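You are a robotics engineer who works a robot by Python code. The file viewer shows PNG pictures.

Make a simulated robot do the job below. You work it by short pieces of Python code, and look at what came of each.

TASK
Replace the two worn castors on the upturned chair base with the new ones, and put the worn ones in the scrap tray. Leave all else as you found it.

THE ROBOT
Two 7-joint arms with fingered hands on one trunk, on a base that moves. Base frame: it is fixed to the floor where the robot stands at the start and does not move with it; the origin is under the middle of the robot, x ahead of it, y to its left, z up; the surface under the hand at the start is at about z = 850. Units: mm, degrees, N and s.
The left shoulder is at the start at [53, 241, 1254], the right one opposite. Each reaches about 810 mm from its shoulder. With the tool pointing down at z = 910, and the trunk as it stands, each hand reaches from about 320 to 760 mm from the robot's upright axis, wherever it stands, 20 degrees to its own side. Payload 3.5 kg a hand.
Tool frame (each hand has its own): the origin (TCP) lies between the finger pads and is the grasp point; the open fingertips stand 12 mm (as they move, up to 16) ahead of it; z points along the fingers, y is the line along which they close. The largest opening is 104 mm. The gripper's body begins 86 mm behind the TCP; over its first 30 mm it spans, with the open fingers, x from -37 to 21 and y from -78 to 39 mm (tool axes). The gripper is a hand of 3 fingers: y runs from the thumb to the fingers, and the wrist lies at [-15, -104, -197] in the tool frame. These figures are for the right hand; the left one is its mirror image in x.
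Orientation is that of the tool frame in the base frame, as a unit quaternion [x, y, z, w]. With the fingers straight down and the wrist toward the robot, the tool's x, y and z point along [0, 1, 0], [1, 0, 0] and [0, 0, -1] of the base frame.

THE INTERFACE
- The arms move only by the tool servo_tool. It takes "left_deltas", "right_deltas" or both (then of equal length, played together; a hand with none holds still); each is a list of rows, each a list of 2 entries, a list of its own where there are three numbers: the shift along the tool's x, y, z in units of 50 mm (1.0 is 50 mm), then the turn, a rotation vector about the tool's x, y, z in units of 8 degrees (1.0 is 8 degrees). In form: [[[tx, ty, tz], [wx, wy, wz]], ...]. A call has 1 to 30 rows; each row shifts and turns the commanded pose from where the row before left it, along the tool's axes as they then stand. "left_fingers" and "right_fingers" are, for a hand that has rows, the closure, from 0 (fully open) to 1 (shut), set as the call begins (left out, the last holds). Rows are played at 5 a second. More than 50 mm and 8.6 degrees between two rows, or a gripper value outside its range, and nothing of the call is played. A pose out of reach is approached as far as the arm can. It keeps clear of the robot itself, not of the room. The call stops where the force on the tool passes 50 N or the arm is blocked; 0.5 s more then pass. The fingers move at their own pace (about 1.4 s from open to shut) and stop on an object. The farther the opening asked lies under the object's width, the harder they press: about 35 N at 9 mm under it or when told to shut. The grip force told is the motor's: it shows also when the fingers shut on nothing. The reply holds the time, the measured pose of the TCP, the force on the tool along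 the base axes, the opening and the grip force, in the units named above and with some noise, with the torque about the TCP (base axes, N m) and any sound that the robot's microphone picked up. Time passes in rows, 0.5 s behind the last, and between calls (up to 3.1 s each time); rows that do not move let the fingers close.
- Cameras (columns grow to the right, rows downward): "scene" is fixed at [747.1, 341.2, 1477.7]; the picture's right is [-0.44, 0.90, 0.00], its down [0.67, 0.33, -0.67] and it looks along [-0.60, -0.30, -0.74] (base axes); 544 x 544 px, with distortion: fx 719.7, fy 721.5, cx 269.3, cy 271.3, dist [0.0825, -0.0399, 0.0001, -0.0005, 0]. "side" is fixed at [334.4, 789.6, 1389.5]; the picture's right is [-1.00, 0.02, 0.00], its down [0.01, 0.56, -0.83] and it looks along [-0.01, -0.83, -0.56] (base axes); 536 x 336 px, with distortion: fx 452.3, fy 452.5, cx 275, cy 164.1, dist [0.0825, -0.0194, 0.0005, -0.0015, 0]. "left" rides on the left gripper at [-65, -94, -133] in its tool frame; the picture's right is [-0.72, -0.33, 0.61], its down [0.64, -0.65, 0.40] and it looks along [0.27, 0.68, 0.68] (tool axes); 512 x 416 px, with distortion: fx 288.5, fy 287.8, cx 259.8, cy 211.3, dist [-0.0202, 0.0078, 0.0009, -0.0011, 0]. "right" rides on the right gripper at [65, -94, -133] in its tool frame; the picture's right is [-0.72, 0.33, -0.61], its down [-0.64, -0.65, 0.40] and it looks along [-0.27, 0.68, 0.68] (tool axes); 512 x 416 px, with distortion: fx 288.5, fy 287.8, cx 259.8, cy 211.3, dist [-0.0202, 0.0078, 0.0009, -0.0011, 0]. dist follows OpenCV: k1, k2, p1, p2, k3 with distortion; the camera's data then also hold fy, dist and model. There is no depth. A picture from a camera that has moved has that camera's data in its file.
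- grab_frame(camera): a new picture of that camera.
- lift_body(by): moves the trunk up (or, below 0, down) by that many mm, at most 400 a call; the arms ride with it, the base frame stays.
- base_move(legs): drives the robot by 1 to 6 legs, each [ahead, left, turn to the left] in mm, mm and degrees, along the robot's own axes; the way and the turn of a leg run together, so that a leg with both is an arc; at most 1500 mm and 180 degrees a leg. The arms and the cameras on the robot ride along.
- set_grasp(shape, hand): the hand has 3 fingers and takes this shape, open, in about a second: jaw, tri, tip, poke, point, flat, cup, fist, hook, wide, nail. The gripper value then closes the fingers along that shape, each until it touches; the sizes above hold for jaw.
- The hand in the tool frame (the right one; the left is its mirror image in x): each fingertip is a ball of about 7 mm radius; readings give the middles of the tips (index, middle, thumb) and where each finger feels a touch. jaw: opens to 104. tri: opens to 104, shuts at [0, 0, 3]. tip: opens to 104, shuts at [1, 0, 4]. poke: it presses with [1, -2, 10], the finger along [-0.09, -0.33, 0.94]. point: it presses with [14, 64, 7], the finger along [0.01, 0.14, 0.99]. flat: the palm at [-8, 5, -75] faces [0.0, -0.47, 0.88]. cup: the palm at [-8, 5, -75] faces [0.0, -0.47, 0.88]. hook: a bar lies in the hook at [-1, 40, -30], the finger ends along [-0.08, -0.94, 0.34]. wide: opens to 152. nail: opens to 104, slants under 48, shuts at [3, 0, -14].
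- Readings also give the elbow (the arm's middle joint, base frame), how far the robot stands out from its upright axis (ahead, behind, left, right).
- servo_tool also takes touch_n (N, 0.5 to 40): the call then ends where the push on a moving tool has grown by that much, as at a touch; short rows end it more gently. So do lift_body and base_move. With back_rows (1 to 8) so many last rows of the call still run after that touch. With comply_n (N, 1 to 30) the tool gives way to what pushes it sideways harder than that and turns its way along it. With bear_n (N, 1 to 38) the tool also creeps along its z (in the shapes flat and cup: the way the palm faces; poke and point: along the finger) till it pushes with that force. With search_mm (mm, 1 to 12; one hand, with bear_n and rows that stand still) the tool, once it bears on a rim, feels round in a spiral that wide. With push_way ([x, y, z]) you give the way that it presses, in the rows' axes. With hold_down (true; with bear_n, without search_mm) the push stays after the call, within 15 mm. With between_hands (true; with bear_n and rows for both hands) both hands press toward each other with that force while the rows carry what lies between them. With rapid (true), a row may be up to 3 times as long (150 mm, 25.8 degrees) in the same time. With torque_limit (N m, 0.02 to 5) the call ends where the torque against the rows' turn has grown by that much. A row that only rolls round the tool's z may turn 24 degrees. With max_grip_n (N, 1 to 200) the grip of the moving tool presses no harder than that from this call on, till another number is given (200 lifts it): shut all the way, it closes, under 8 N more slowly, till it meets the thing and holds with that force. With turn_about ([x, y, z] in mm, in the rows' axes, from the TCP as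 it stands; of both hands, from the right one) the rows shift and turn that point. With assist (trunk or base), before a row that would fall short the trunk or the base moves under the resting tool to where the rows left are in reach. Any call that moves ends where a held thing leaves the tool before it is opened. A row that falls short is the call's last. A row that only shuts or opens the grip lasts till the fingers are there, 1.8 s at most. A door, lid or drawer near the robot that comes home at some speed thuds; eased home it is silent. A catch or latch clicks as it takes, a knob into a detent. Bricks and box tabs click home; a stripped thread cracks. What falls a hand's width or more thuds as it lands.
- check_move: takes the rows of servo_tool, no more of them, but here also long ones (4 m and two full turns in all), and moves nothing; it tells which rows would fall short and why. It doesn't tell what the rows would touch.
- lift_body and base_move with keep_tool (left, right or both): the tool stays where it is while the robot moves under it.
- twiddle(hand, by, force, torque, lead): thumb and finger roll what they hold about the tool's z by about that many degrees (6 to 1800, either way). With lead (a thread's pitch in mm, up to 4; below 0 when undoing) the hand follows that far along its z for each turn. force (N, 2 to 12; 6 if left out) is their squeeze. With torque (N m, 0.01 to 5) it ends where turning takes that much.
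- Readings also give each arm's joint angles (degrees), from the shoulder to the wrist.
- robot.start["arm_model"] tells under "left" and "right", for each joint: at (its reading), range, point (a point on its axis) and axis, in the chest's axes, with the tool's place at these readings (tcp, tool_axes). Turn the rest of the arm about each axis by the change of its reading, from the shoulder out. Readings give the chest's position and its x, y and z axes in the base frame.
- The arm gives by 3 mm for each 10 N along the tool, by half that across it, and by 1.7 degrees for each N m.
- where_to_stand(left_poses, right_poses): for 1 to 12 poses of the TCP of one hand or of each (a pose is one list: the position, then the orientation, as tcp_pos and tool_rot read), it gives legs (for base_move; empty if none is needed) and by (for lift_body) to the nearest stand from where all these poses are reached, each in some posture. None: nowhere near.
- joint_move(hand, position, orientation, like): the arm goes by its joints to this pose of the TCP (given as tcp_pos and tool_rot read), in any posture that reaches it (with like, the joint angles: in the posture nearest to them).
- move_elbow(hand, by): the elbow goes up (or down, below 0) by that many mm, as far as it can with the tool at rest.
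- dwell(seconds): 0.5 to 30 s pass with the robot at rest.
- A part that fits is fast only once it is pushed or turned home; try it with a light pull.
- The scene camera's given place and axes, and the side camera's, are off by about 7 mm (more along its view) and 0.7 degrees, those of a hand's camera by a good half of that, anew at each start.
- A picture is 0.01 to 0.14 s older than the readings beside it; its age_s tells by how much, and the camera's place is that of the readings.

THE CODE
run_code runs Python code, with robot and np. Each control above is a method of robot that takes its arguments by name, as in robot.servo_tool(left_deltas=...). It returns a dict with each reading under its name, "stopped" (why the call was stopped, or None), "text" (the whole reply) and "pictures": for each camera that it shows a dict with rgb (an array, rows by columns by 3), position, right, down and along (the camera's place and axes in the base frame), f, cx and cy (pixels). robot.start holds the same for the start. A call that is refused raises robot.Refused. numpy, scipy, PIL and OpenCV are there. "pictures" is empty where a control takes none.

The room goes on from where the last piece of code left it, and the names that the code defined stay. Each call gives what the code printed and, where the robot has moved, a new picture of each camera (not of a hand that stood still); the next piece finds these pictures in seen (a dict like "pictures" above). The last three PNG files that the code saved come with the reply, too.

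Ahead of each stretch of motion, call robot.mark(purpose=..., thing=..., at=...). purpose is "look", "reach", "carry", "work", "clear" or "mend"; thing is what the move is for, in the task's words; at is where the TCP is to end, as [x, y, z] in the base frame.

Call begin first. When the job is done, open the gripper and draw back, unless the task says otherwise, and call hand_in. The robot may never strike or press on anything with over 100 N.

Request:
begin()

```text
The code runs in /workdir/runs/start0.
time_s: 0.0
left_tcp_pos: [301.7, 448.5, 1074.5]
left_tool_rot: [0.707, 0.707, 0.0, -0.001]
left_wrist_force: [-0.2, 0.6, -0.1]
left_ft_torque: [0.01, -0.02, -0.02]
left_opening: 103.4
left_finger_force: 0.1
left_shape: jaw
left_fingertips: [[-5.8, 57.6, 2.3], [11.1, 59.5, 4.3], [0.0, -59.4, 2.3]]
left_joint angles: [-38.4, 54.7, 67.2, 137.1, 75.2, -83.8, 13.7]
left_elbow: [-43.9, 503.3, 1137.1]
right_tcp_pos: [410.8, 9.5, 1018.5]
right_tool_rot: [0.707, 0.707, 0.0, 0.0]
right_wrist_force: [0.1, -0.5, -0.2]
right_ft_torque: [-0.03, -0.02, 0.02]
right_opening: 103.5
right_finger_force: 0.0
right_shape: jaw
right_fingertips: [[6.1, 58.1, 3.0], [-11.1, 58.6, 3.9], [-0.6, -59.4, 2.2]]
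right_joint angles: [90.6, 13.2, -93.5, 118.4, -132.0, 97.7, -76.5]
right_elbow: [352.6, -280.1, 1229.3]
trunk travel left (down, up): [-350.0, 404.0]
robot x, y, heading: [-1.1, -0.2, -0.0]
stands out: [486.0, 240.0, 568.0, 340.0]
chest position: [33.1, 0.4, 1255.9]
chest axes: [[0.9959, 0.0, -0.0909], [0.0, 1.0, 0.0], [0.0909, 0.0, 0.9959]]
at 0 s; pictures: scene, right, left, side
```

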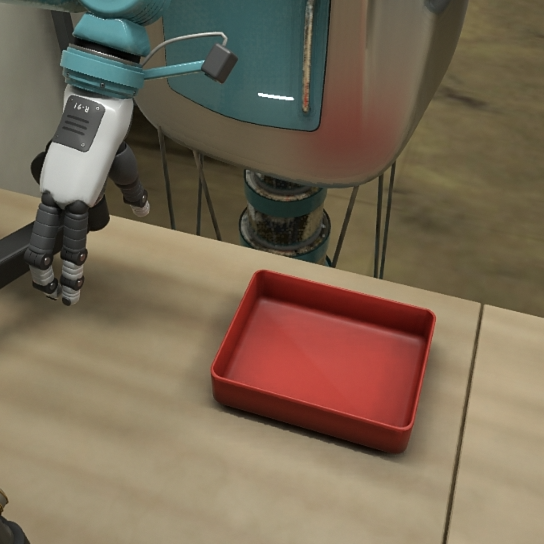

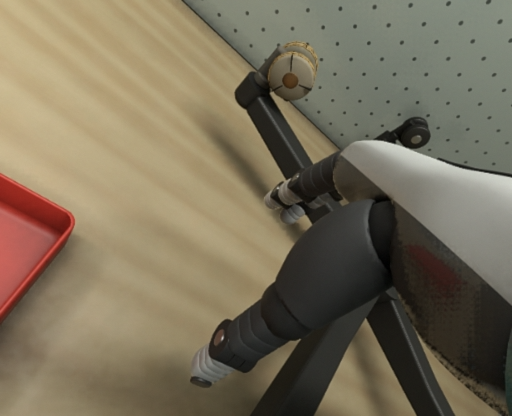

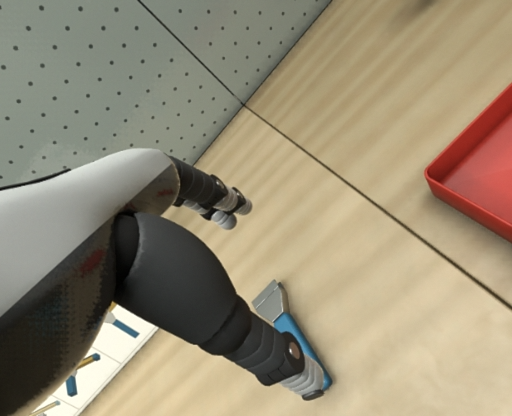

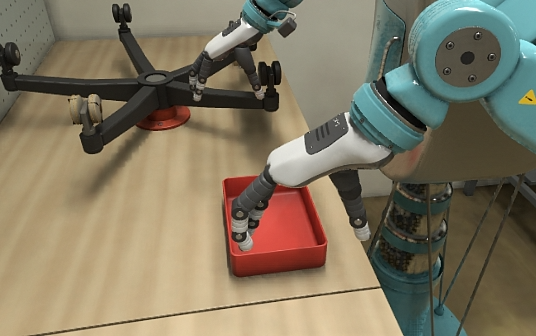

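```python
from PIL import Image
import cv2, json
print(robot.start.keys())
P=robot.start['pictures']
for k,v in P.items():
    print(k,{a:(b if a!='rgb' else b.shape) for a,b in v.items()})
def up(img,box=None,s=3,name='a.png'):
    im=Image.fromarray(img)
    if box: im=im.crop(box)
    im=im.resize((int(im.width*s),int(im.height*s)),Image.BICUBIC); im.save(name)
up(P['side']['rgb'],(0,0,320,180),4,'a.png')
up(P['right']['rgb'],None,2.5,'b.png')
up(P['scene']['rgb'],None,2,'c.png')
print(robot.start['arm_model'])
```

```text
dict_keys(['stopped', 'text', 'time_s', 'left_tcp_pos', 'left_tool_rot', 'left_wrist_force', 'left_ft_torque', 'left_opening', 'left_finger_force', 'left_shape', 'left_fingertips', 'left_joint angles', 'left_elbow', 'right_tcp_pos', 'right_tool_rot', 'right_wrist_force', 'right_ft_torque', 'right_opening', 'right_finger_force', 'right_shape', 'right_fingertips', 'right_joint angles', 'right_elbow', 'trunk travel left (down, up)', 'robot x, y, heading', 'stands out', 'chest position', 'chest axes', 'pictures', 'arm_model'])
scene {'position': array([ 747.1,  341.2, 1477.7]), 'right': array([-0.4426,  0.8967,  0.    ]), 'down': array([ 0.6659,  0.3287, -0.6697]), 'along': array([-0.6005, -0.2964, -0.7426]), 'f': 719.7, 'cx': 269.3, 'cy': 271.3, 'fy': 721.5, 'dist': array([ 0.0825, -0.0399,  0.0001, -0.0005,  0.    ]), 'model': 'radial', 'age_s': 0.089, 'rgb': (544, 544, 3)}
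right {'position': array([ 316.9,   74. , 1150.3]), 'right': array([ 0.3262, -0.7197,  0.6128]), 'down': array([-0.6527, -0.6404, -0.4047]), 'along': array([ 0.6838, -0.2679, -0.6787]), 'f': 288.5, 'cx': 259.8, 'cy': 211.3, 'fy': 287.8, 'dist': array([-0.0202,  0.0078,  0.0009, -0.0011,  0.    ]), 'model': 'radial', 'age_s': 0.04, 'rgb': (416, 512, 3)}
left {'position': array([ 206.7,  383.6, 1206.1]), 'right': array([-0.3286, -0.7179, -0.6138]), 'down': array([-0.6508,  0.643 , -0.4036]), 'along': array([ 0.6844,  0.2668, -0.6785]), 'f': 288.5, 'cx': 259.8, 'cy': 211.3, 'fy': 287.8, 'dist': array([-0.0202,  0.0078,  0.0009, -0.0011,  0.    ]), 'model': 'radial', 'age_s': 0.022, 'rgb': (416, 512, 3)}
side {'position': array([ 334.4,  789.6, 1389.5]), 'right': array([-0.9999,  0.0159,  0.    ]), 'down': array([ 0.009 ,  0.5633, -0.8262]), 'along': array([-0.0131, -0.8261, -0.5634]), 'f': 452.3, 'cx': 275.0, 'cy': 164.1, 'fy': 452.5, 'dist': array([ 0.0825, -0.0194,  0.0005, -0.0015,  0.    ]), 'model': 'radial', 'age_s': 0.042, 'rgb': (336, 536, 3)}
{'left': {'at': [-38.4, 54.72, 67.24, 137.15, 75.22, -83.85, 13.69], 'range': [[-66.0, 170.0], [-23.0, 147.0], [-147.0, 147.0], [2.0, 144.0], [-164.0, 164.0], [-115.0, 115.0], [-172.0, 172.0]], 'point': [[20.0, 173.5, 0.0], [20.0, 240.5, 0.0], [-12.5, 314.4, -41.0], [-66.1, 502.0, -126.5], [13.3, 508.1, -77.2], [162.3, 463.4, 30.6], [199.3, 463.4, -10.1]], 'axis': [[0.0, -1.0, 0.0], [0.7837, 0.0, -0.6211], [0.3588, -0.8163, 0.4527], [0.5265, -0.2235, -0.8203], [-0.7873, 0.2362, -0.5696], [-0.176, -0.9714, -0.1594], [-0.6719, 0.0002, 0.7406]], 'slides': [False, False, False, False, False, False, False], 'tcp': [284.3, 448.3, -156.3], 'tool_axes': [[0.0008, 1.0, 0.0004], [0.9959, -0.0009, 0.0909], [0.0909, 0.0004, -0.9959]]}, 'right':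 {'at': [90.56, 13.21, -93.48, 118.4, -131.98, 97.73, -76.49], 'range': [[-66.0, 170.0], [-23.0, 147.0], [-147.0, 147.0], [2.0, 144.0], [-164.0, 164.0], [-115.0, 115.0], [-172.0, 172.0]], 'point': [[20.0, -173.5, 0.0], [20.0, -240.5, 0.0], [108.1, -261.2, 0.9], [320.2, -281.5, 1.2], [324.6, -188.2, -4.4], [275.0, -5.8, -14.9], [312.0, -5.8, -55.7]], 'axis': [[0.0, -1.0, 0.0], [0.0097, 0.0, -1.0], [0.9735, -0.2285, 0.0095], [0.0042, 0.0591, 0.9982], [-0.2618, 0.9635, -0.0559], [-0.7202, -0.2336, -0.6532], [0.6718, -0.0001, -0.7407]], 'slides': [False, False, False, False, False, False, False], 'tcp': [396.9, 9.3, -201.9], 'tool_axes': [[0.0001, 1.0, 0.0], [0.9959, -0.0001, 0.0908], [0.0908, -0.0001, -0.9959]]}}
at 0 s; pictures: a.png, b.png, c.png
```

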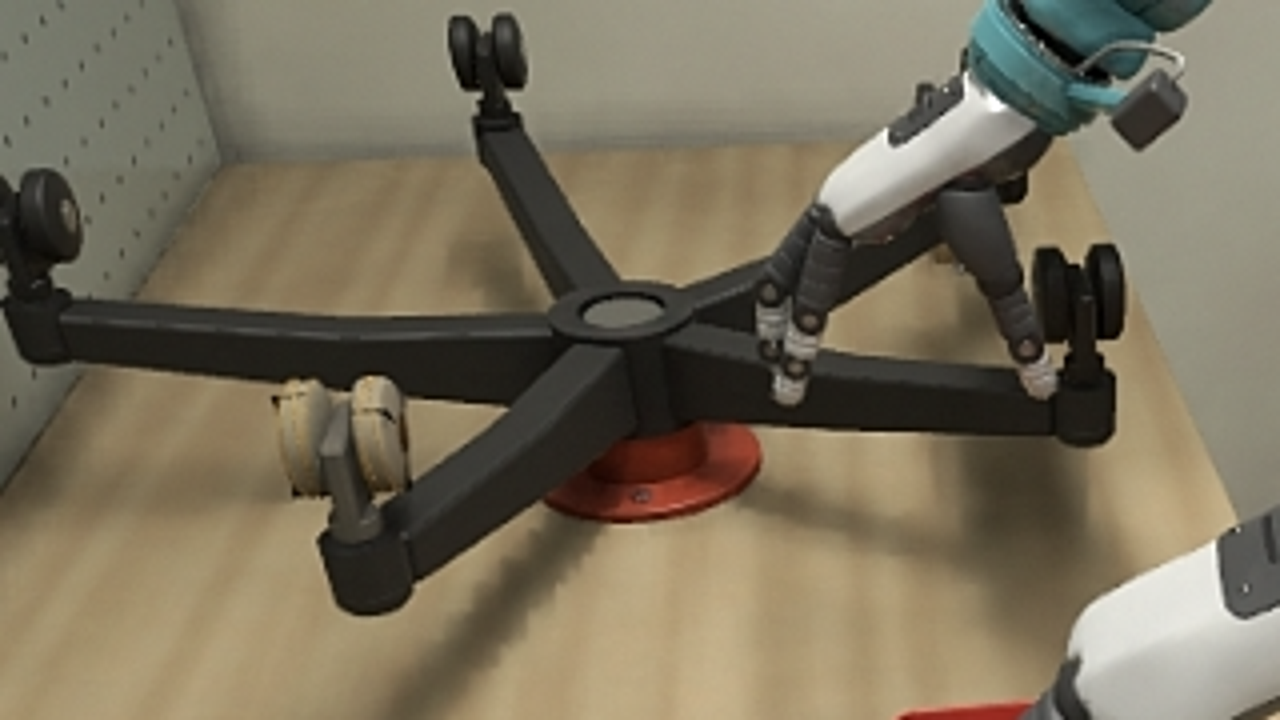

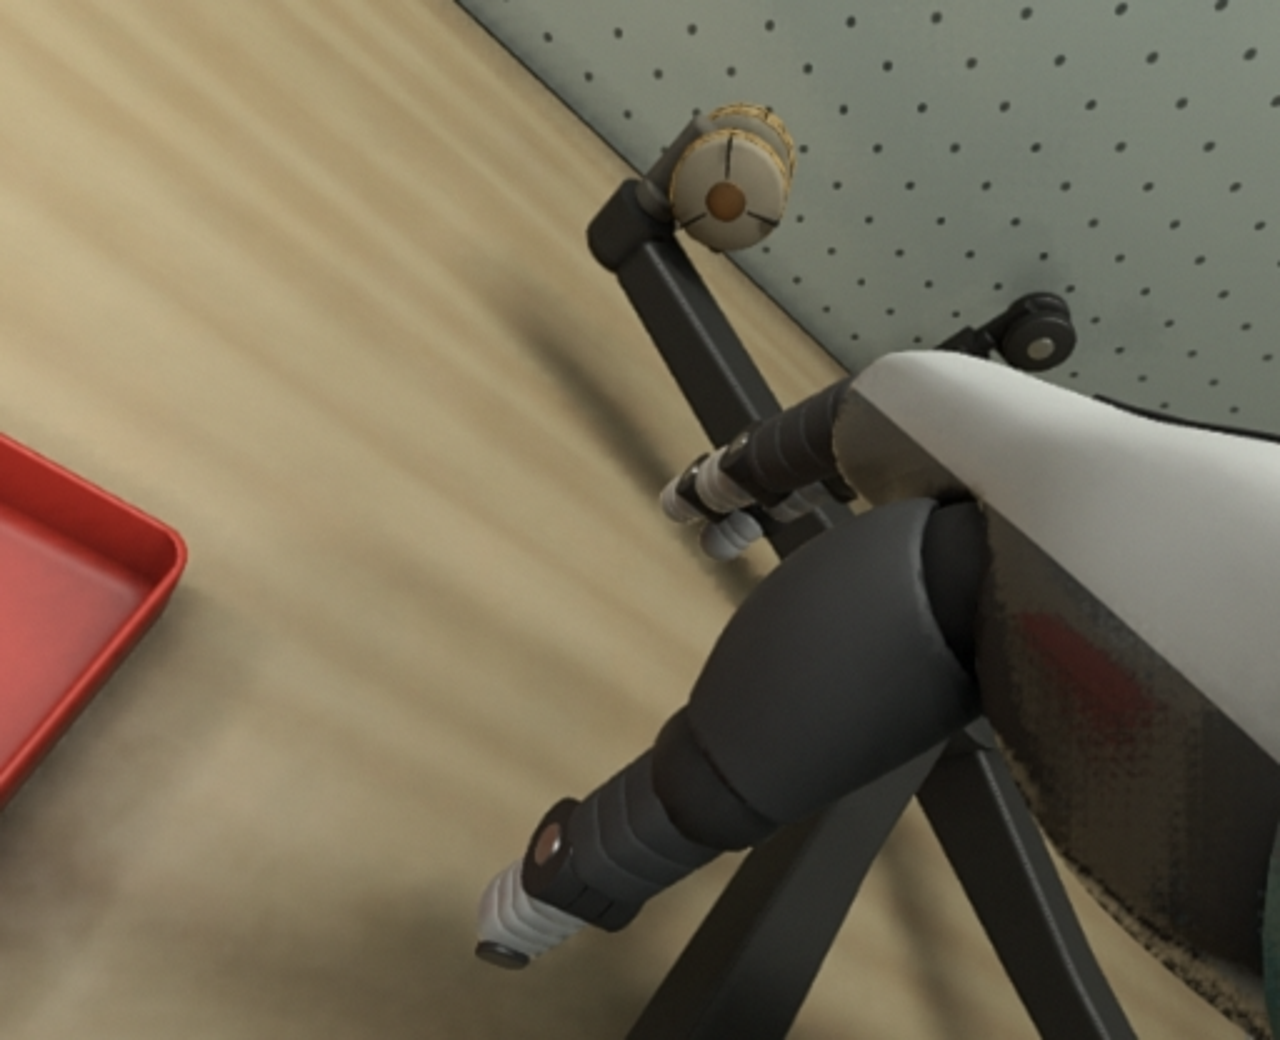

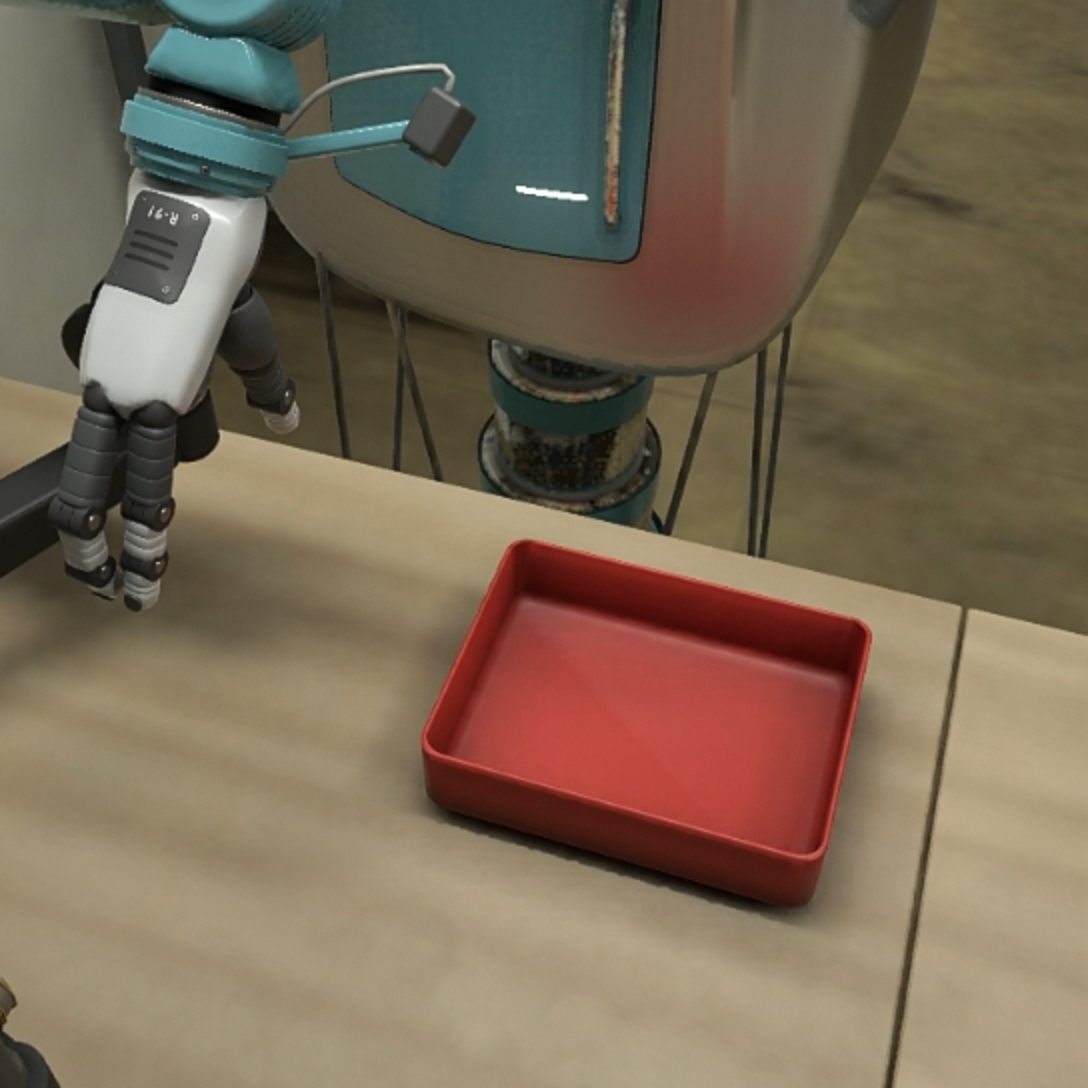

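```python
from scipy.spatial.transform import Rotation as Rot
def K(c): return np.array([[c['f'],0,c['cx']],[0,c['fy'],c['cy']],[0,0,1.]])
def Rc(c): return np.stack([c['right'],c['down'],c['along']],1)
def ray(c,u,v):
    p=cv2.undistortPoints(np.array([[[u,v]]],float),K(c),np.array(c['dist'],float))[0,0]
    d=Rc(c)@np.array([p[0],p[1],1.]); return np.array(c['position'],float),d/np.linalg.norm(d)
def onz(c,u,v,z):
    o,d=ray(c,u,v); return o+d*(z-o[2])/d[2]
def proj(c,X):
    X=np.atleast_2d(np.array(X,float)); q=(X-c['position'])@Rc(c)
    return cv2.projectPoints(q,np.zeros(3),np.zeros(3),K(c),np.array(c['dist'],float))[0][:,0]
def tri(*obs):
    A=np.zeros((3,3));b=np.zeros(3);R=[]
    for c,u,v in obs:
        o,d=ray(c,u,v);M=np.eye(3)-np.outer(d,d);A+=M;b+=M@o;R.append((o,M))
    X=np.linalg.solve(A,b); return X,[round(float(np.linalg.norm(M@(X-o))),1) for o,M in R]
np.set_printoptions(precision=1,suppress=True)
S=P['side'];Rr=P['right'];C=P['scene'];L=P['left']
print('worn socket top',tri((S,357/4,530/4),(Rr,655/2.5,200/2.5)))
print('worn socket bottom',tri((S,372/4,592/4),(Rr,612/2.5,250/2.5)))
print('worn hub near',tri((S,405/4,432/4),(Rr,725/2.5,202/2.5)))
print('back castor hub',tri((S,68/4,215/4),(Rr,1041/2.5,347/2.5)))
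print('tray corners', [tri((S,*a),(C,*b)) for a,b in [((226,179),(213,372)),((232,253),(409,429)),((327,245),(435,313))]])
for n,p in dict(flange=(650/4,470/4),thing=(945/4,258/4),edge1=(270,40),edge2=(380,288),far=(55,41)).items(): print(n,onz(S,*p,850))
for n,p in dict(s1=(357,530),s2=(1085,375),s3=(497,118),s4=(38,295),hub=(622,310),s5=(1010,170)).items():
    print(n,[onz(S,p[0]/4,p[1]/4,z) for z in (950,970)])
up(P['side']['rgb'],(180,0,320,120),8,'a.png')
up(P['left']['rgb'],None,2,'b.png')
up(P['side']['rgb'],None,2,'c.png')
```

```text
worn socket top (array([652.7,  81.7, 981. ]), [2.8, 2.8])
worn socket bottom (array([653.5,  81. , 946.5]), [1.2, 1.2])
worn hub near (array([ 630.5,   58.5, 1016. ]), [1.6, 1.6])
back castor hub (array([ 885.2, -201.3, 1015.7]), [1.9, 1.9])
tray corners [(array([415.4, 116.4, 896.1]), [2.4, 2.4]), (array([392.1, 306. , 898.7]), [2.1, 2.1]), (array([247.9, 286.3, 893.1]), [2.2, 2.2])]
flange [ 596.9 -210.6  850. ]
thing [ 433.3 -552.2  850. ]
edge1 [ 326.9 -774.1  850. ]
edge2 [169.5 330.7 850. ]
far [1054.9 -753.8  850. ]
s1 [array([673.5,  33.4, 950. ]), array([658.1,  67.9, 970. ])]
s2 [array([ 328.1, -133.1,  950. ]), array([328.4, -91.1, 970. ])]
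s3 [array([ 761.1, -572.8,  950. ]), array([ 741.6, -510.8,  970. ])]
s4 [array([ 939.9, -240.7,  950. ]), array([ 912.3, -193.8,  970. ])]
hub [array([ 601.2, -223.2,  950. ]), array([ 589.1, -177.1,  970. ])]
s5 [array([ 377.8, -464.1,  950. ]), array([ 375.8, -407. ,  970. ])]
at 0 s; pictures: a.png, b.png, c.png
```

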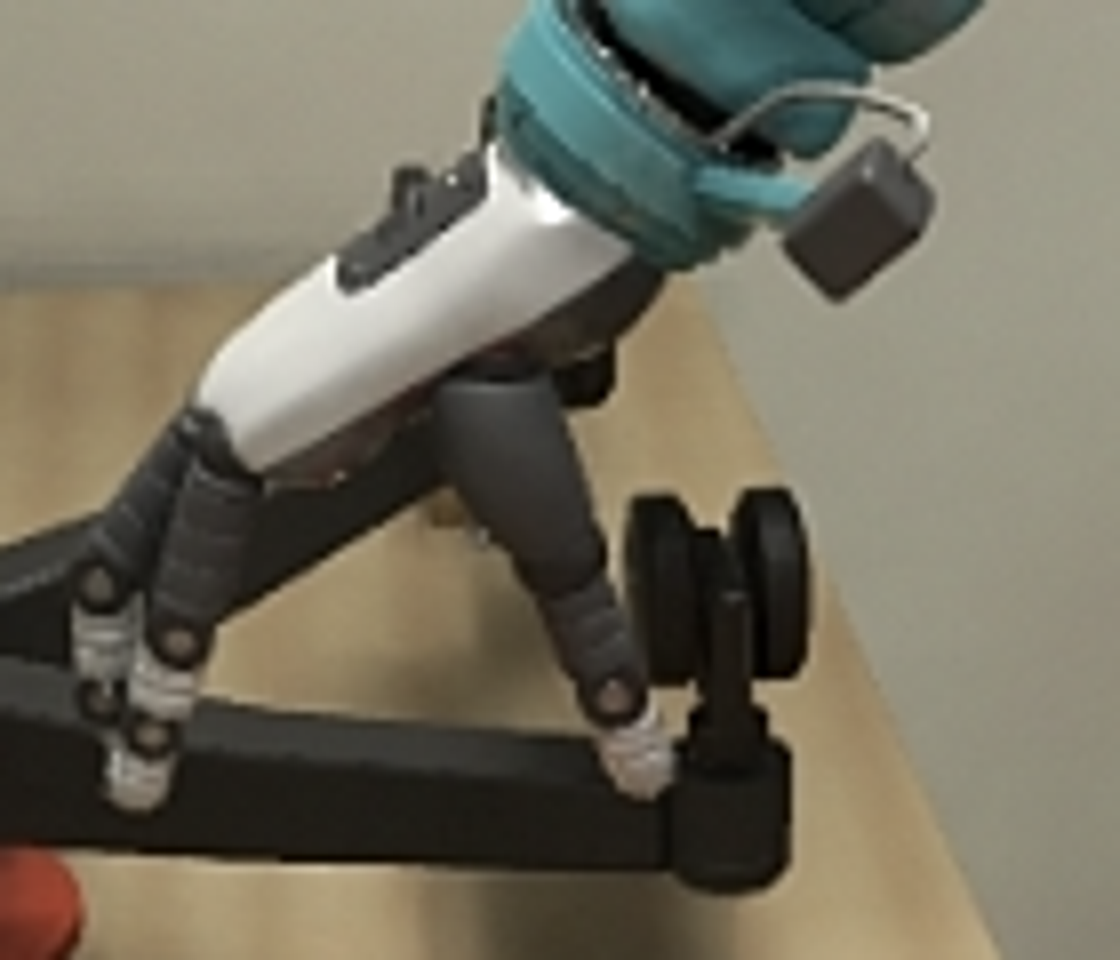

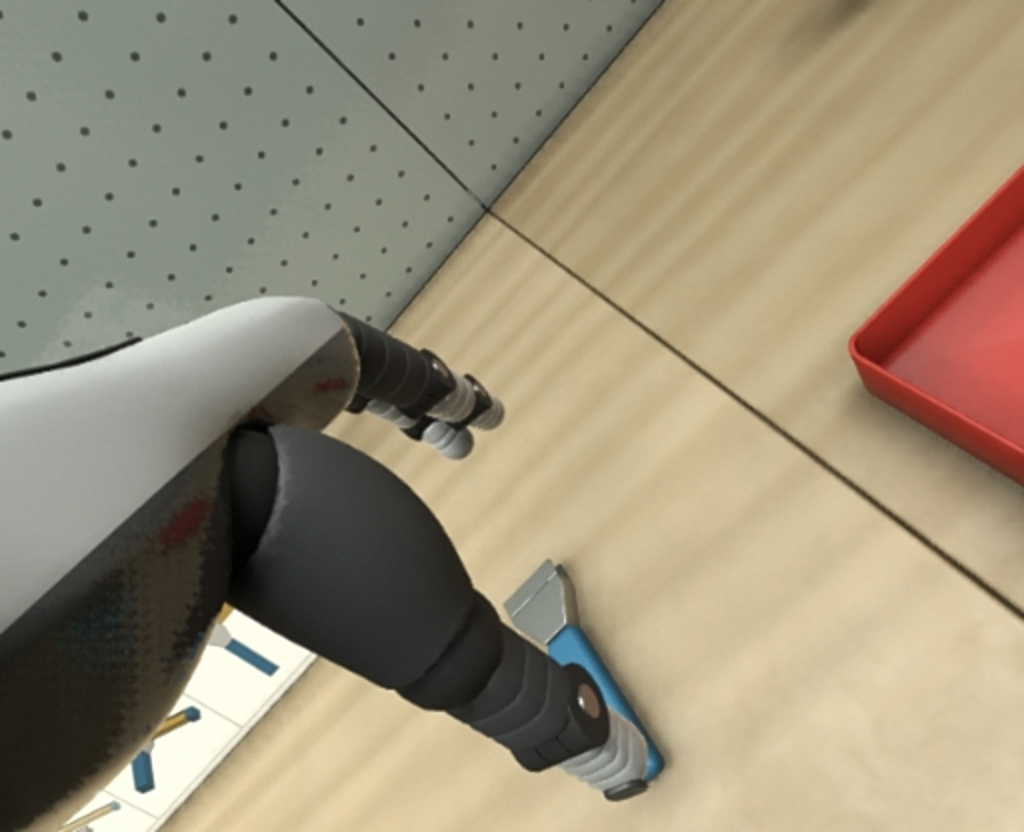

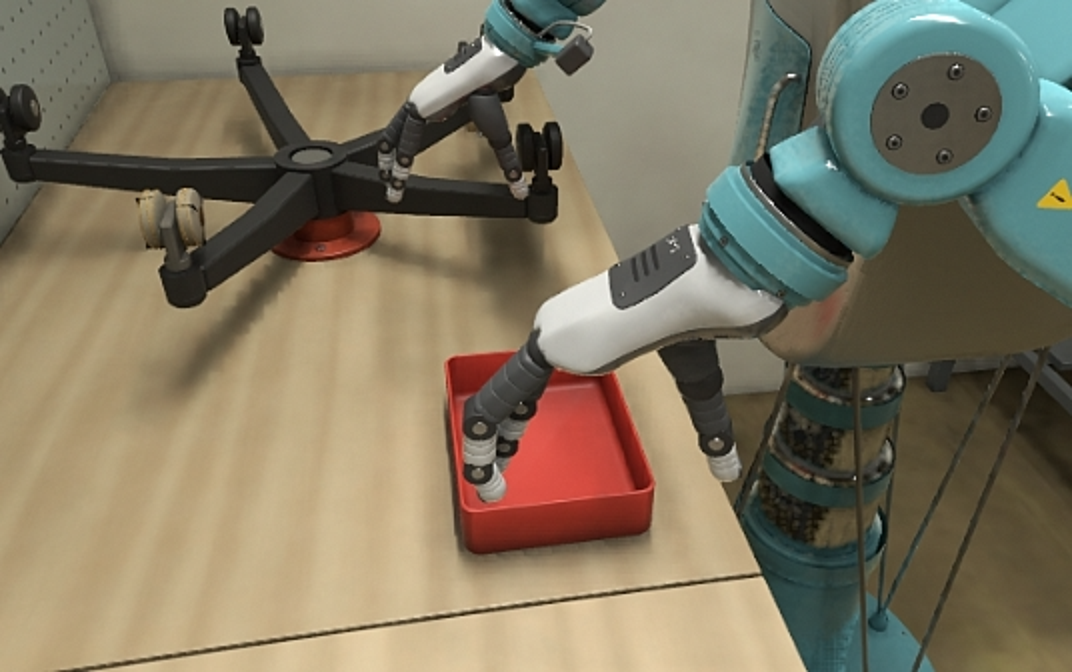

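```python
def avg(cam,n=6):
    fs=[robot.grab_frame(camera=cam)['pictures'][cam] for _ in range(n)]
    c=dict(fs[-1]); c['rgb']=np.mean([f['rgb'].astype(float) for f in fs],0).round().astype(np.uint8)
    for k in ('position','right','down','along'): c[k]=np.mean([f[k] for f in fs],0)
    return c
from PIL import ImageDraw
def zoom(c,box,s,name,pts=None,gamma=1.0,grid=10,lines=None):
    a=c['rgb'] if isinstance(c,dict) else c
    a=(255*(a/255.)**gamma).astype(np.uint8)
    im=Image.fromarray(a).crop(box); im=im.resize((im.width*s,im.height*s),Image.BICUBIC)
    d=ImageDraw.Draw(im)
    T=lambda u,v:((u+.5-box[0])*s,(v+.5-box[1])*s)
    if grid:
        for u in range((box[0]//grid+1)*grid,box[2],grid):
            x,_=T(u,0); d.line([(x,0),(x,8)],fill=(255,255,0)); d.text((x+2,8),str(u),fill=(255,255,0))
        for v in range((box[1]//grid+1)*grid,box[3],grid):
            _,y=T(0,v); d.line([(0,y),(8,y)],fill=(255,255,0)); d.text((10,y-5),str(v),fill=(255,255,0))
    if pts is not None:
        for u,v in pts:
            x,y=T(u,v); d.ellipse([x-2,y-2,x+2,y+2],fill=(0,255,0))
    if lines is not None:
        for ln in lines: d.line([T(u,v) for u,v in ln],fill=(0,255,0),width=1)
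    im.save(name)
S0=avg('side');R0=avg('right');C0=avg('scene')
zoom(S0,(55,85,125,160),13,'a.png',gamma=.7)
zoom(R0,(225,30,330,120),10,'b.png',gamma=.7)
zoom(S0,(200,10,300,120),10,'c.png',gamma=.6)
```

```text
at 0 s; pictures: a.png, b.png, c.png
```

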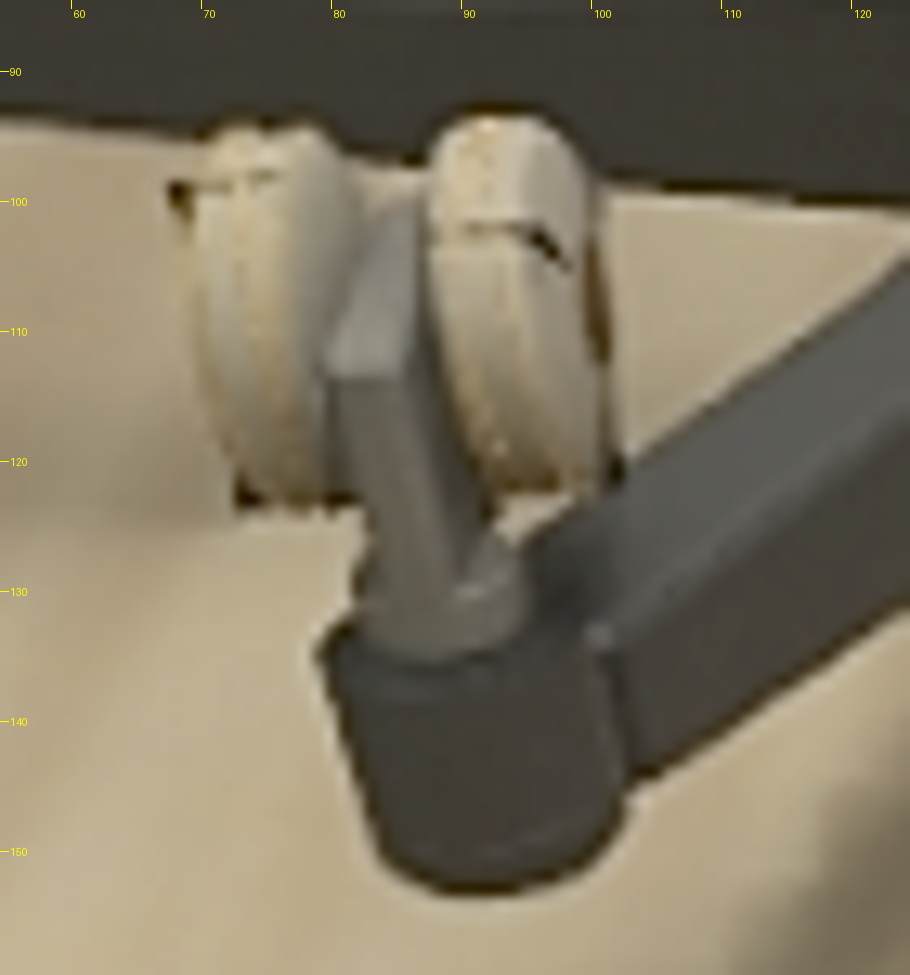

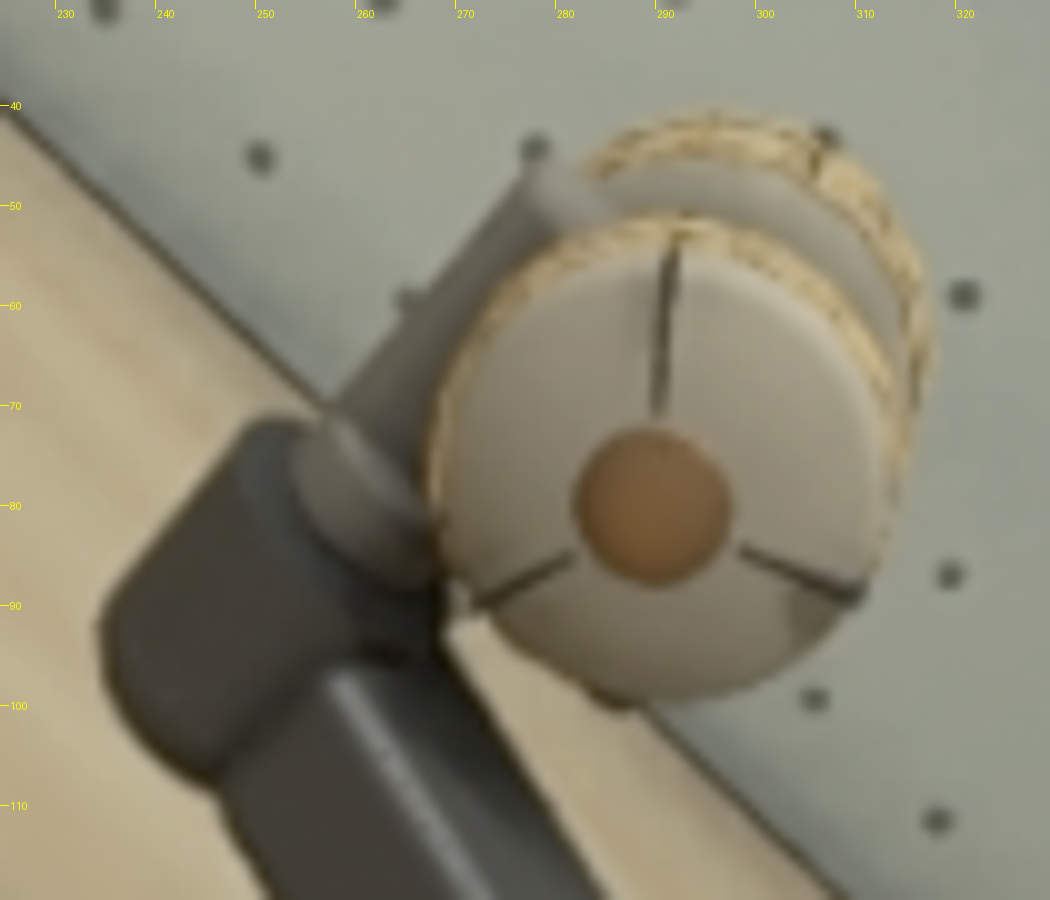

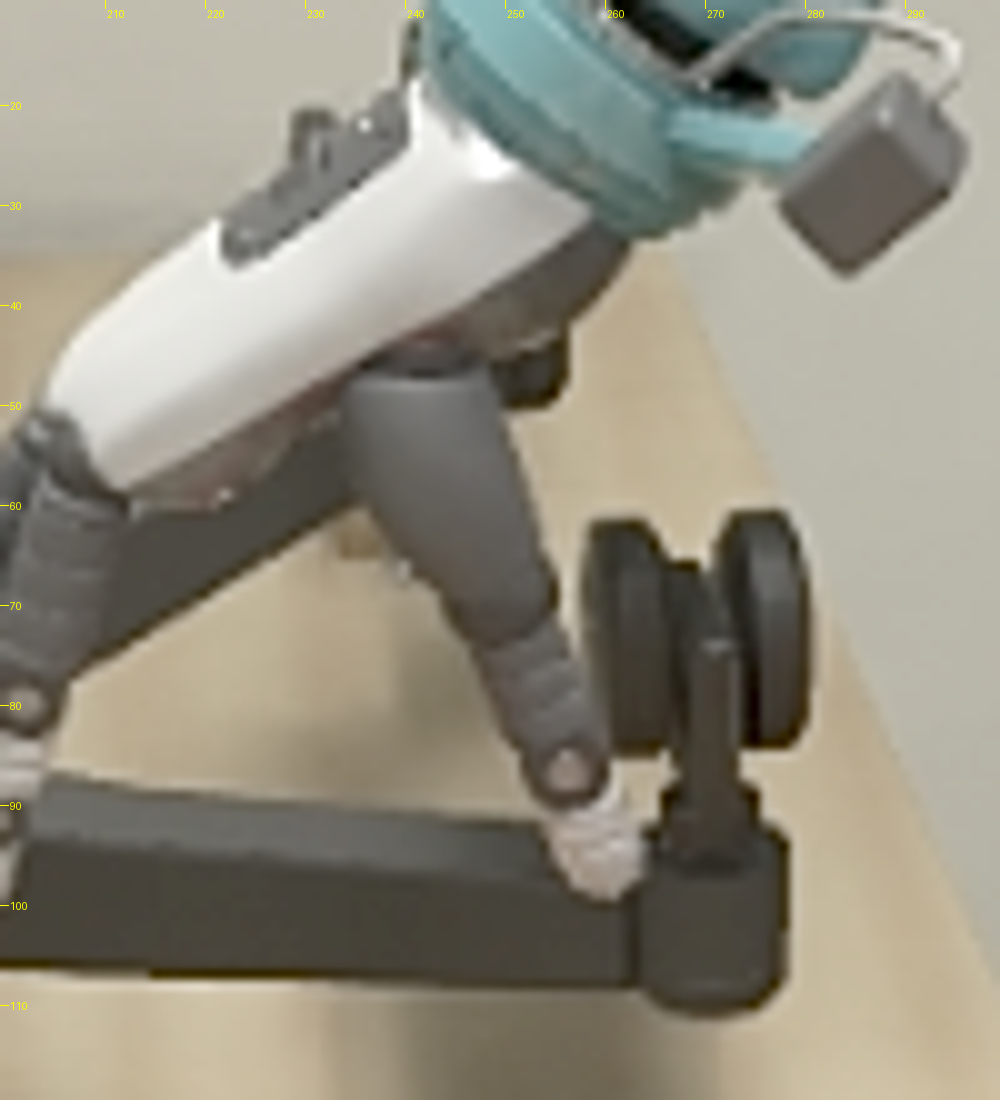

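```python
from scipy.spatial.transform import Slerp
from scipy.interpolate import CubicSpline, PchipInterpolator
st=dict(robot.start)
def upd(r):
    global st
    st.update({k:v for k,v in r.items() if k!='pictures'}); return r
def pose(h): return np.array(st[h+'_tcp_pos'],float),Rot.from_quat(st[h+'_tool_rot'])
def Rd(yaw,roll=0,lean=0):
    a=np.radians(yaw); M=np.array([[-np.sin(a),np.cos(a),0],[np.cos(a),np.sin(a),0],[0,0,-1]]).T
    return Rot.from_matrix(M)*Rot.from_rotvec([0,np.radians(roll),0])*Rot.from_rotvec([np.radians(lean),0,0])
def path(h,wps,v=38,w=7.0,n=None,start=None,blend=35):
    # wps: list of (pos,Rot or None); corners are rounded; speed eases in and out
    p0,R0_=start if start else pose(h)
    ps=[p0]+[np.array(p,float) for p,_ in wps]
    Rs=[R0_]+[R for _,R in wps]
    cum=np.r_[0,np.cumsum([np.linalg.norm(b-a) for a,b in zip(ps[:-1],ps[1:])])]+np.arange(len(ps))*1e-6
    kn=[i for i,R in enumerate(Rs) if R is not None]
    if kn[-1]!=len(ps)-1: Rs[-1]=Rs[kn[-1]]; kn.append(len(ps)-1)
    sl=Slerp(cum[kn],Rot.concatenate([Rs[i] for i in kn]))
    N=600; s=np.linspace(0,cum[-1],N)
    X=np.stack([np.interp(s,cum,[p[i] for p in ps]) for i in range(3)],1)
    k=int(min(N//3,blend/max(cum[-1],1e-3)*N))
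    if k>1 and len(ps)>2:
        Xp=np.r_[2*X[0]-X[k:0:-1],X,2*X[-1]-X[-2:-k-2:-1]]
        ker=np.ones(2*k+1)/(2*k+1); X=np.stack([np.convolve(Xp[:,i],ker,'valid') for i in range(3)],1)
    RR=sl(np.clip(s,cum[0],cum[-1]))
    dp=np.linalg.norm(np.diff(X,axis=0),axis=1); dr=np.degrees((RR[:-1].inv()*RR[1:]).magnitude())
    c=np.r_[0,np.cumsum(np.maximum(dp/v,dr/w)+1e-9)]
    m=n if n else max(2,int(np.ceil(c[-1]+1.5)))
    prof=np.minimum(1,np.minimum(np.arange(m)+.8,np.arange(m)[::-1]+.8)/2.2); u=np.r_[0,np.cumsum(prof)]/prof.sum()*c[-1]
    idx=np.interp(u,c,np.arange(N))
    Xs=np.stack([np.interp(idx,np.arange(N),X[:,i]) for i in range(3)],1); Rq=sl(np.clip(np.interp(idx,np.arange(N),s),cum[0],cum[-1]))
    return torows(Xs,Rq)
def torows(Xs,Rq):
    rows=[]
    for i in range(len(Xs)-1):
        t=Rq[i].inv().apply(Xs[i+1]-Xs[i])/50; wv=np.degrees((Rq[i].inv()*Rq[i+1]).as_rotvec())/8
        rows.append([t.tolist(),wv.tolist()])
    return rows
Z=[[0,0,0],[0,0,0]]
def show(r,h):
    print('stopped:',r['stopped'],'| t',r.get('time_s'))
    for hh in ([h] if isinstance(h,str) else h):
        print(hh,{k[len(hh)+1:]:v for k,v in r.items() if k.startswith(hh+'_')})
rows=path('right',[((411,5,1095),None),((380,-345,1125),Rd(0))])
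print(len(rows)); print(robot.check_move(right_deltas=rows)['text'])
for yaw in (0,20):
  q=Rd(yaw).as_quat().tolist()
  print(robot.where_to_stand(right_poses=[[650,65,1016]+q,[650,65,1080]+q,[380,-420,1016]+q,[430,-550,900]+q])['text'])
```

```text
13
every row is in reach
right fingertips at the last pose, as now bent (base frame): [[437.0, -339.0, 1122.0], [438.0, -356.0, 1121.0], [320.0, -345.0, 1123.0]]
legs: [[75.0, 0.0, 0.0], [0.0, 0.0, 15.0]]
by: 0.0
legs: [[75.0, 0.0, 0.0], [0.0, 0.0, 15.0]]
by: 0.0
at 0 s; pictures: scene, side
```

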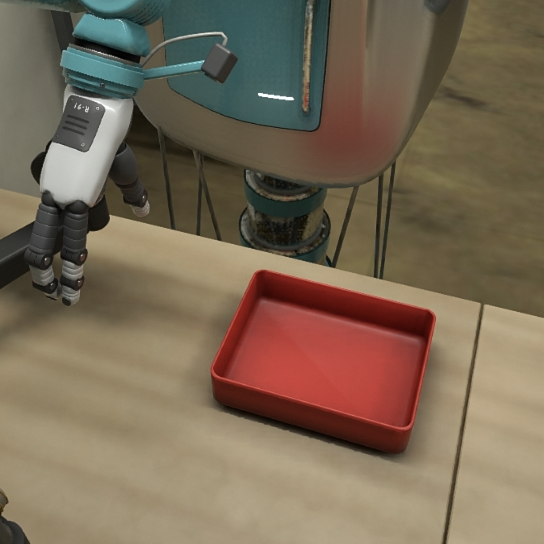

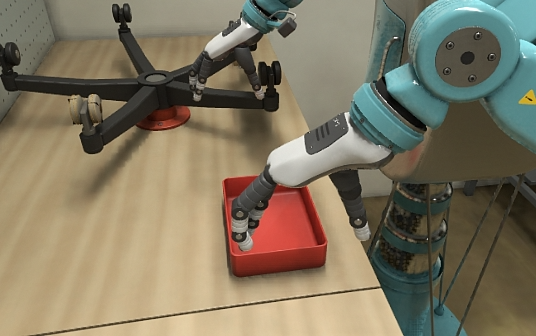

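```python
robot.mark(purpose="reach",thing="worn castor on the right-hand leg",at=[380,-345,1125])
r=upd(robot.servo_tool(right_deltas=rows)); show(r,'right')
S1=avg('side');R1=avg('right')
zoom(S1,(190,0,300,90),10,'a.png',gamma=.7)
zoom(R1,(0,0,512,416),2,'b.png',gamma=.8,grid=50)
```

```text
stopped: None | t 3.1
right {'tcp_pos': [377.9, -345.8, 1126.4], 'tool_rot': [0.706, 0.708, 0.0, 0.0], 'wrist_force': [-0.2, 0.0, -0.2], 'ft_torque': [-0.01, 0.03, -0.01], 'opening': 103.5, 'finger_force': 0.1, 'shape': 'jaw', 'fingertips': [[6.1, 58.1, 3.0], [-11.1, 58.6, 3.9], [-0.6, -59.4, 2.2]], 'joint angles': [98.6, 92.0, -76.8, 138.3, -104.7, 75.7, -131.7], 'elbow': [69.8, -542.4, 1264.6]}
at 3 s; pictures: scene, right, side, a.png, b.png
```

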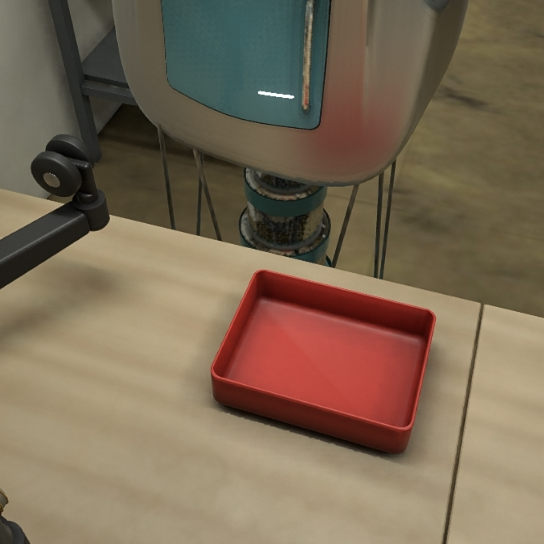

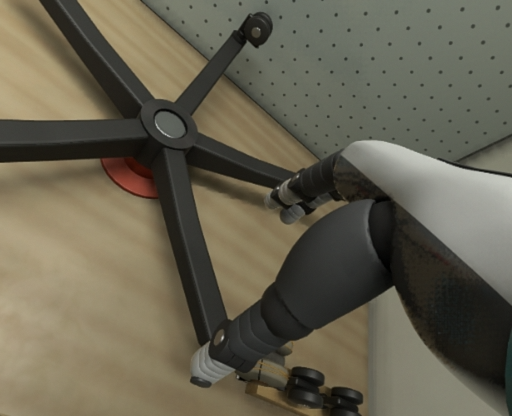

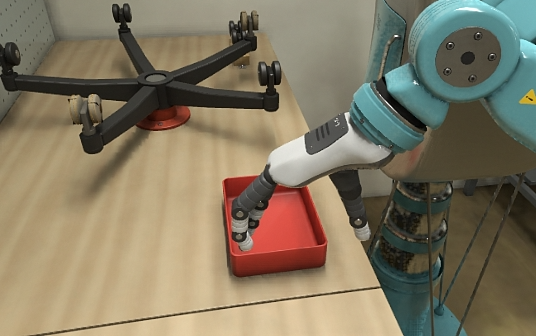

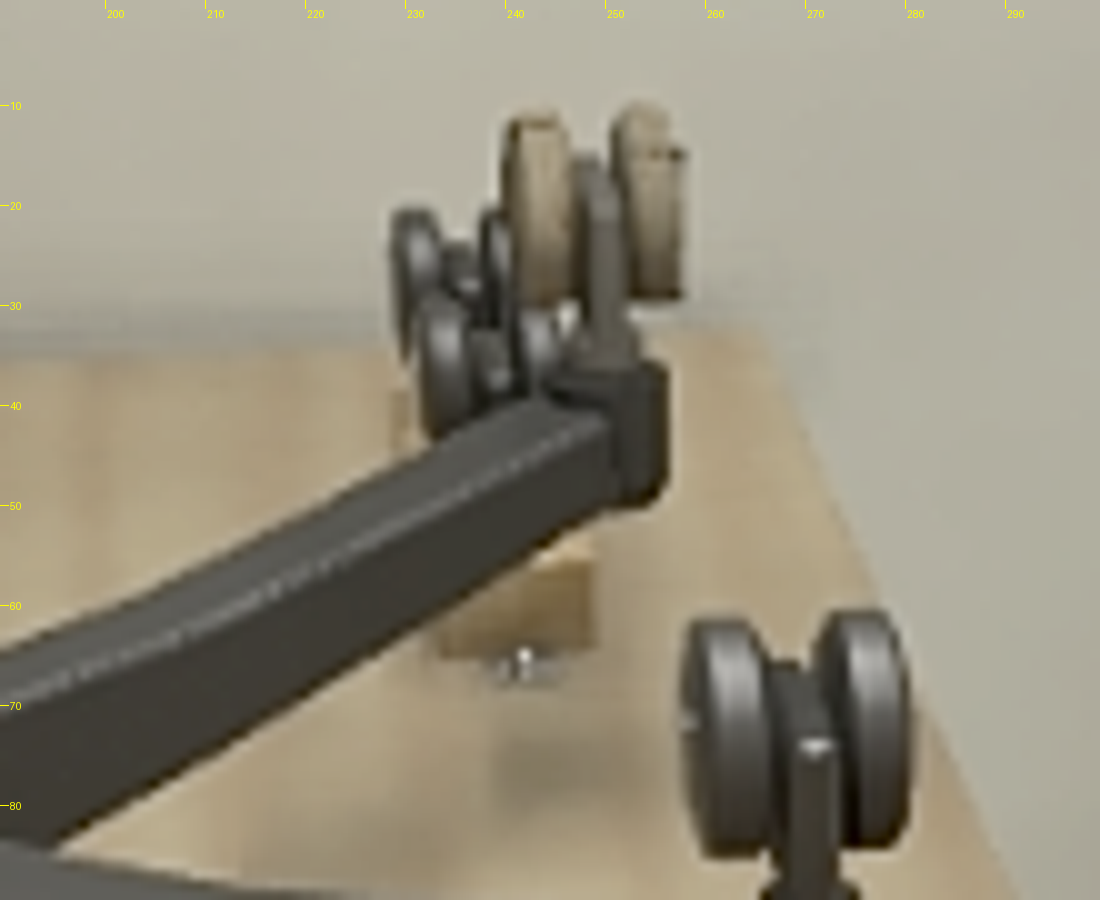

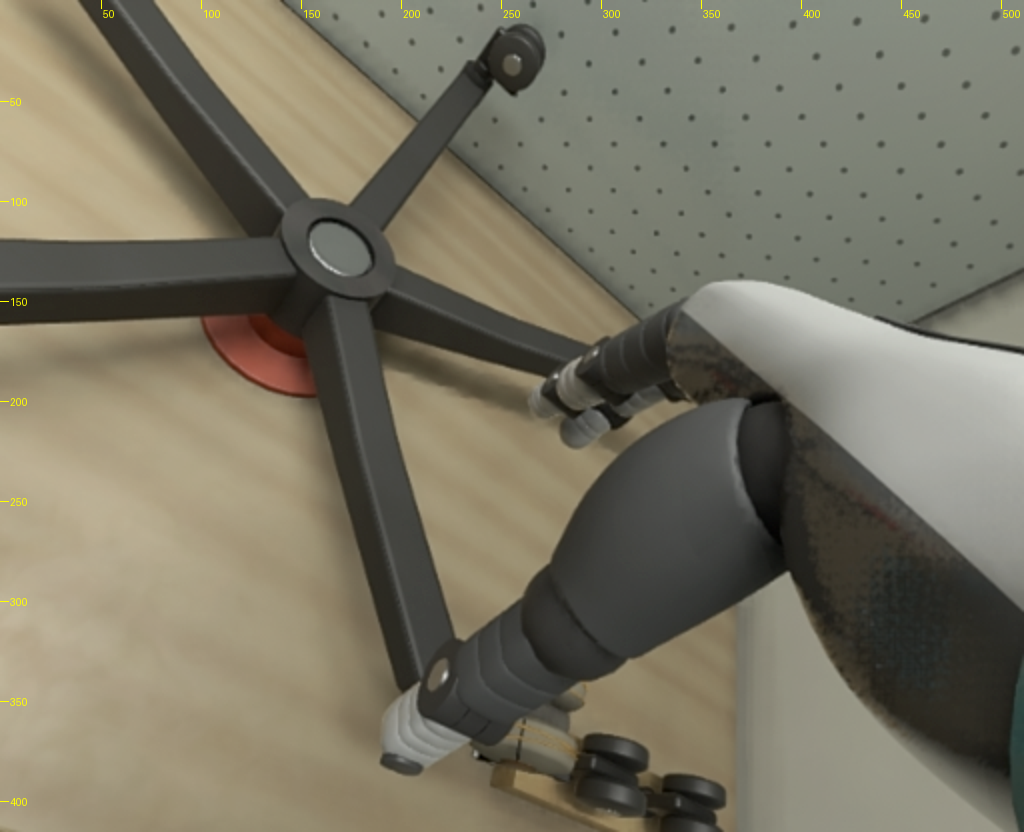

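```python
C1=avg('scene')
zoom(C1,(20,120,130,240),9,'a.png',gamma=.55)
zoom(R1,(220,320,380,416),7,'b.png',gamma=.6)
zoom(S1,(245,50,295,120),14,'c.png',gamma=.5)
```

```text
at 3 s; pictures: a.png, b.png, c.png
```

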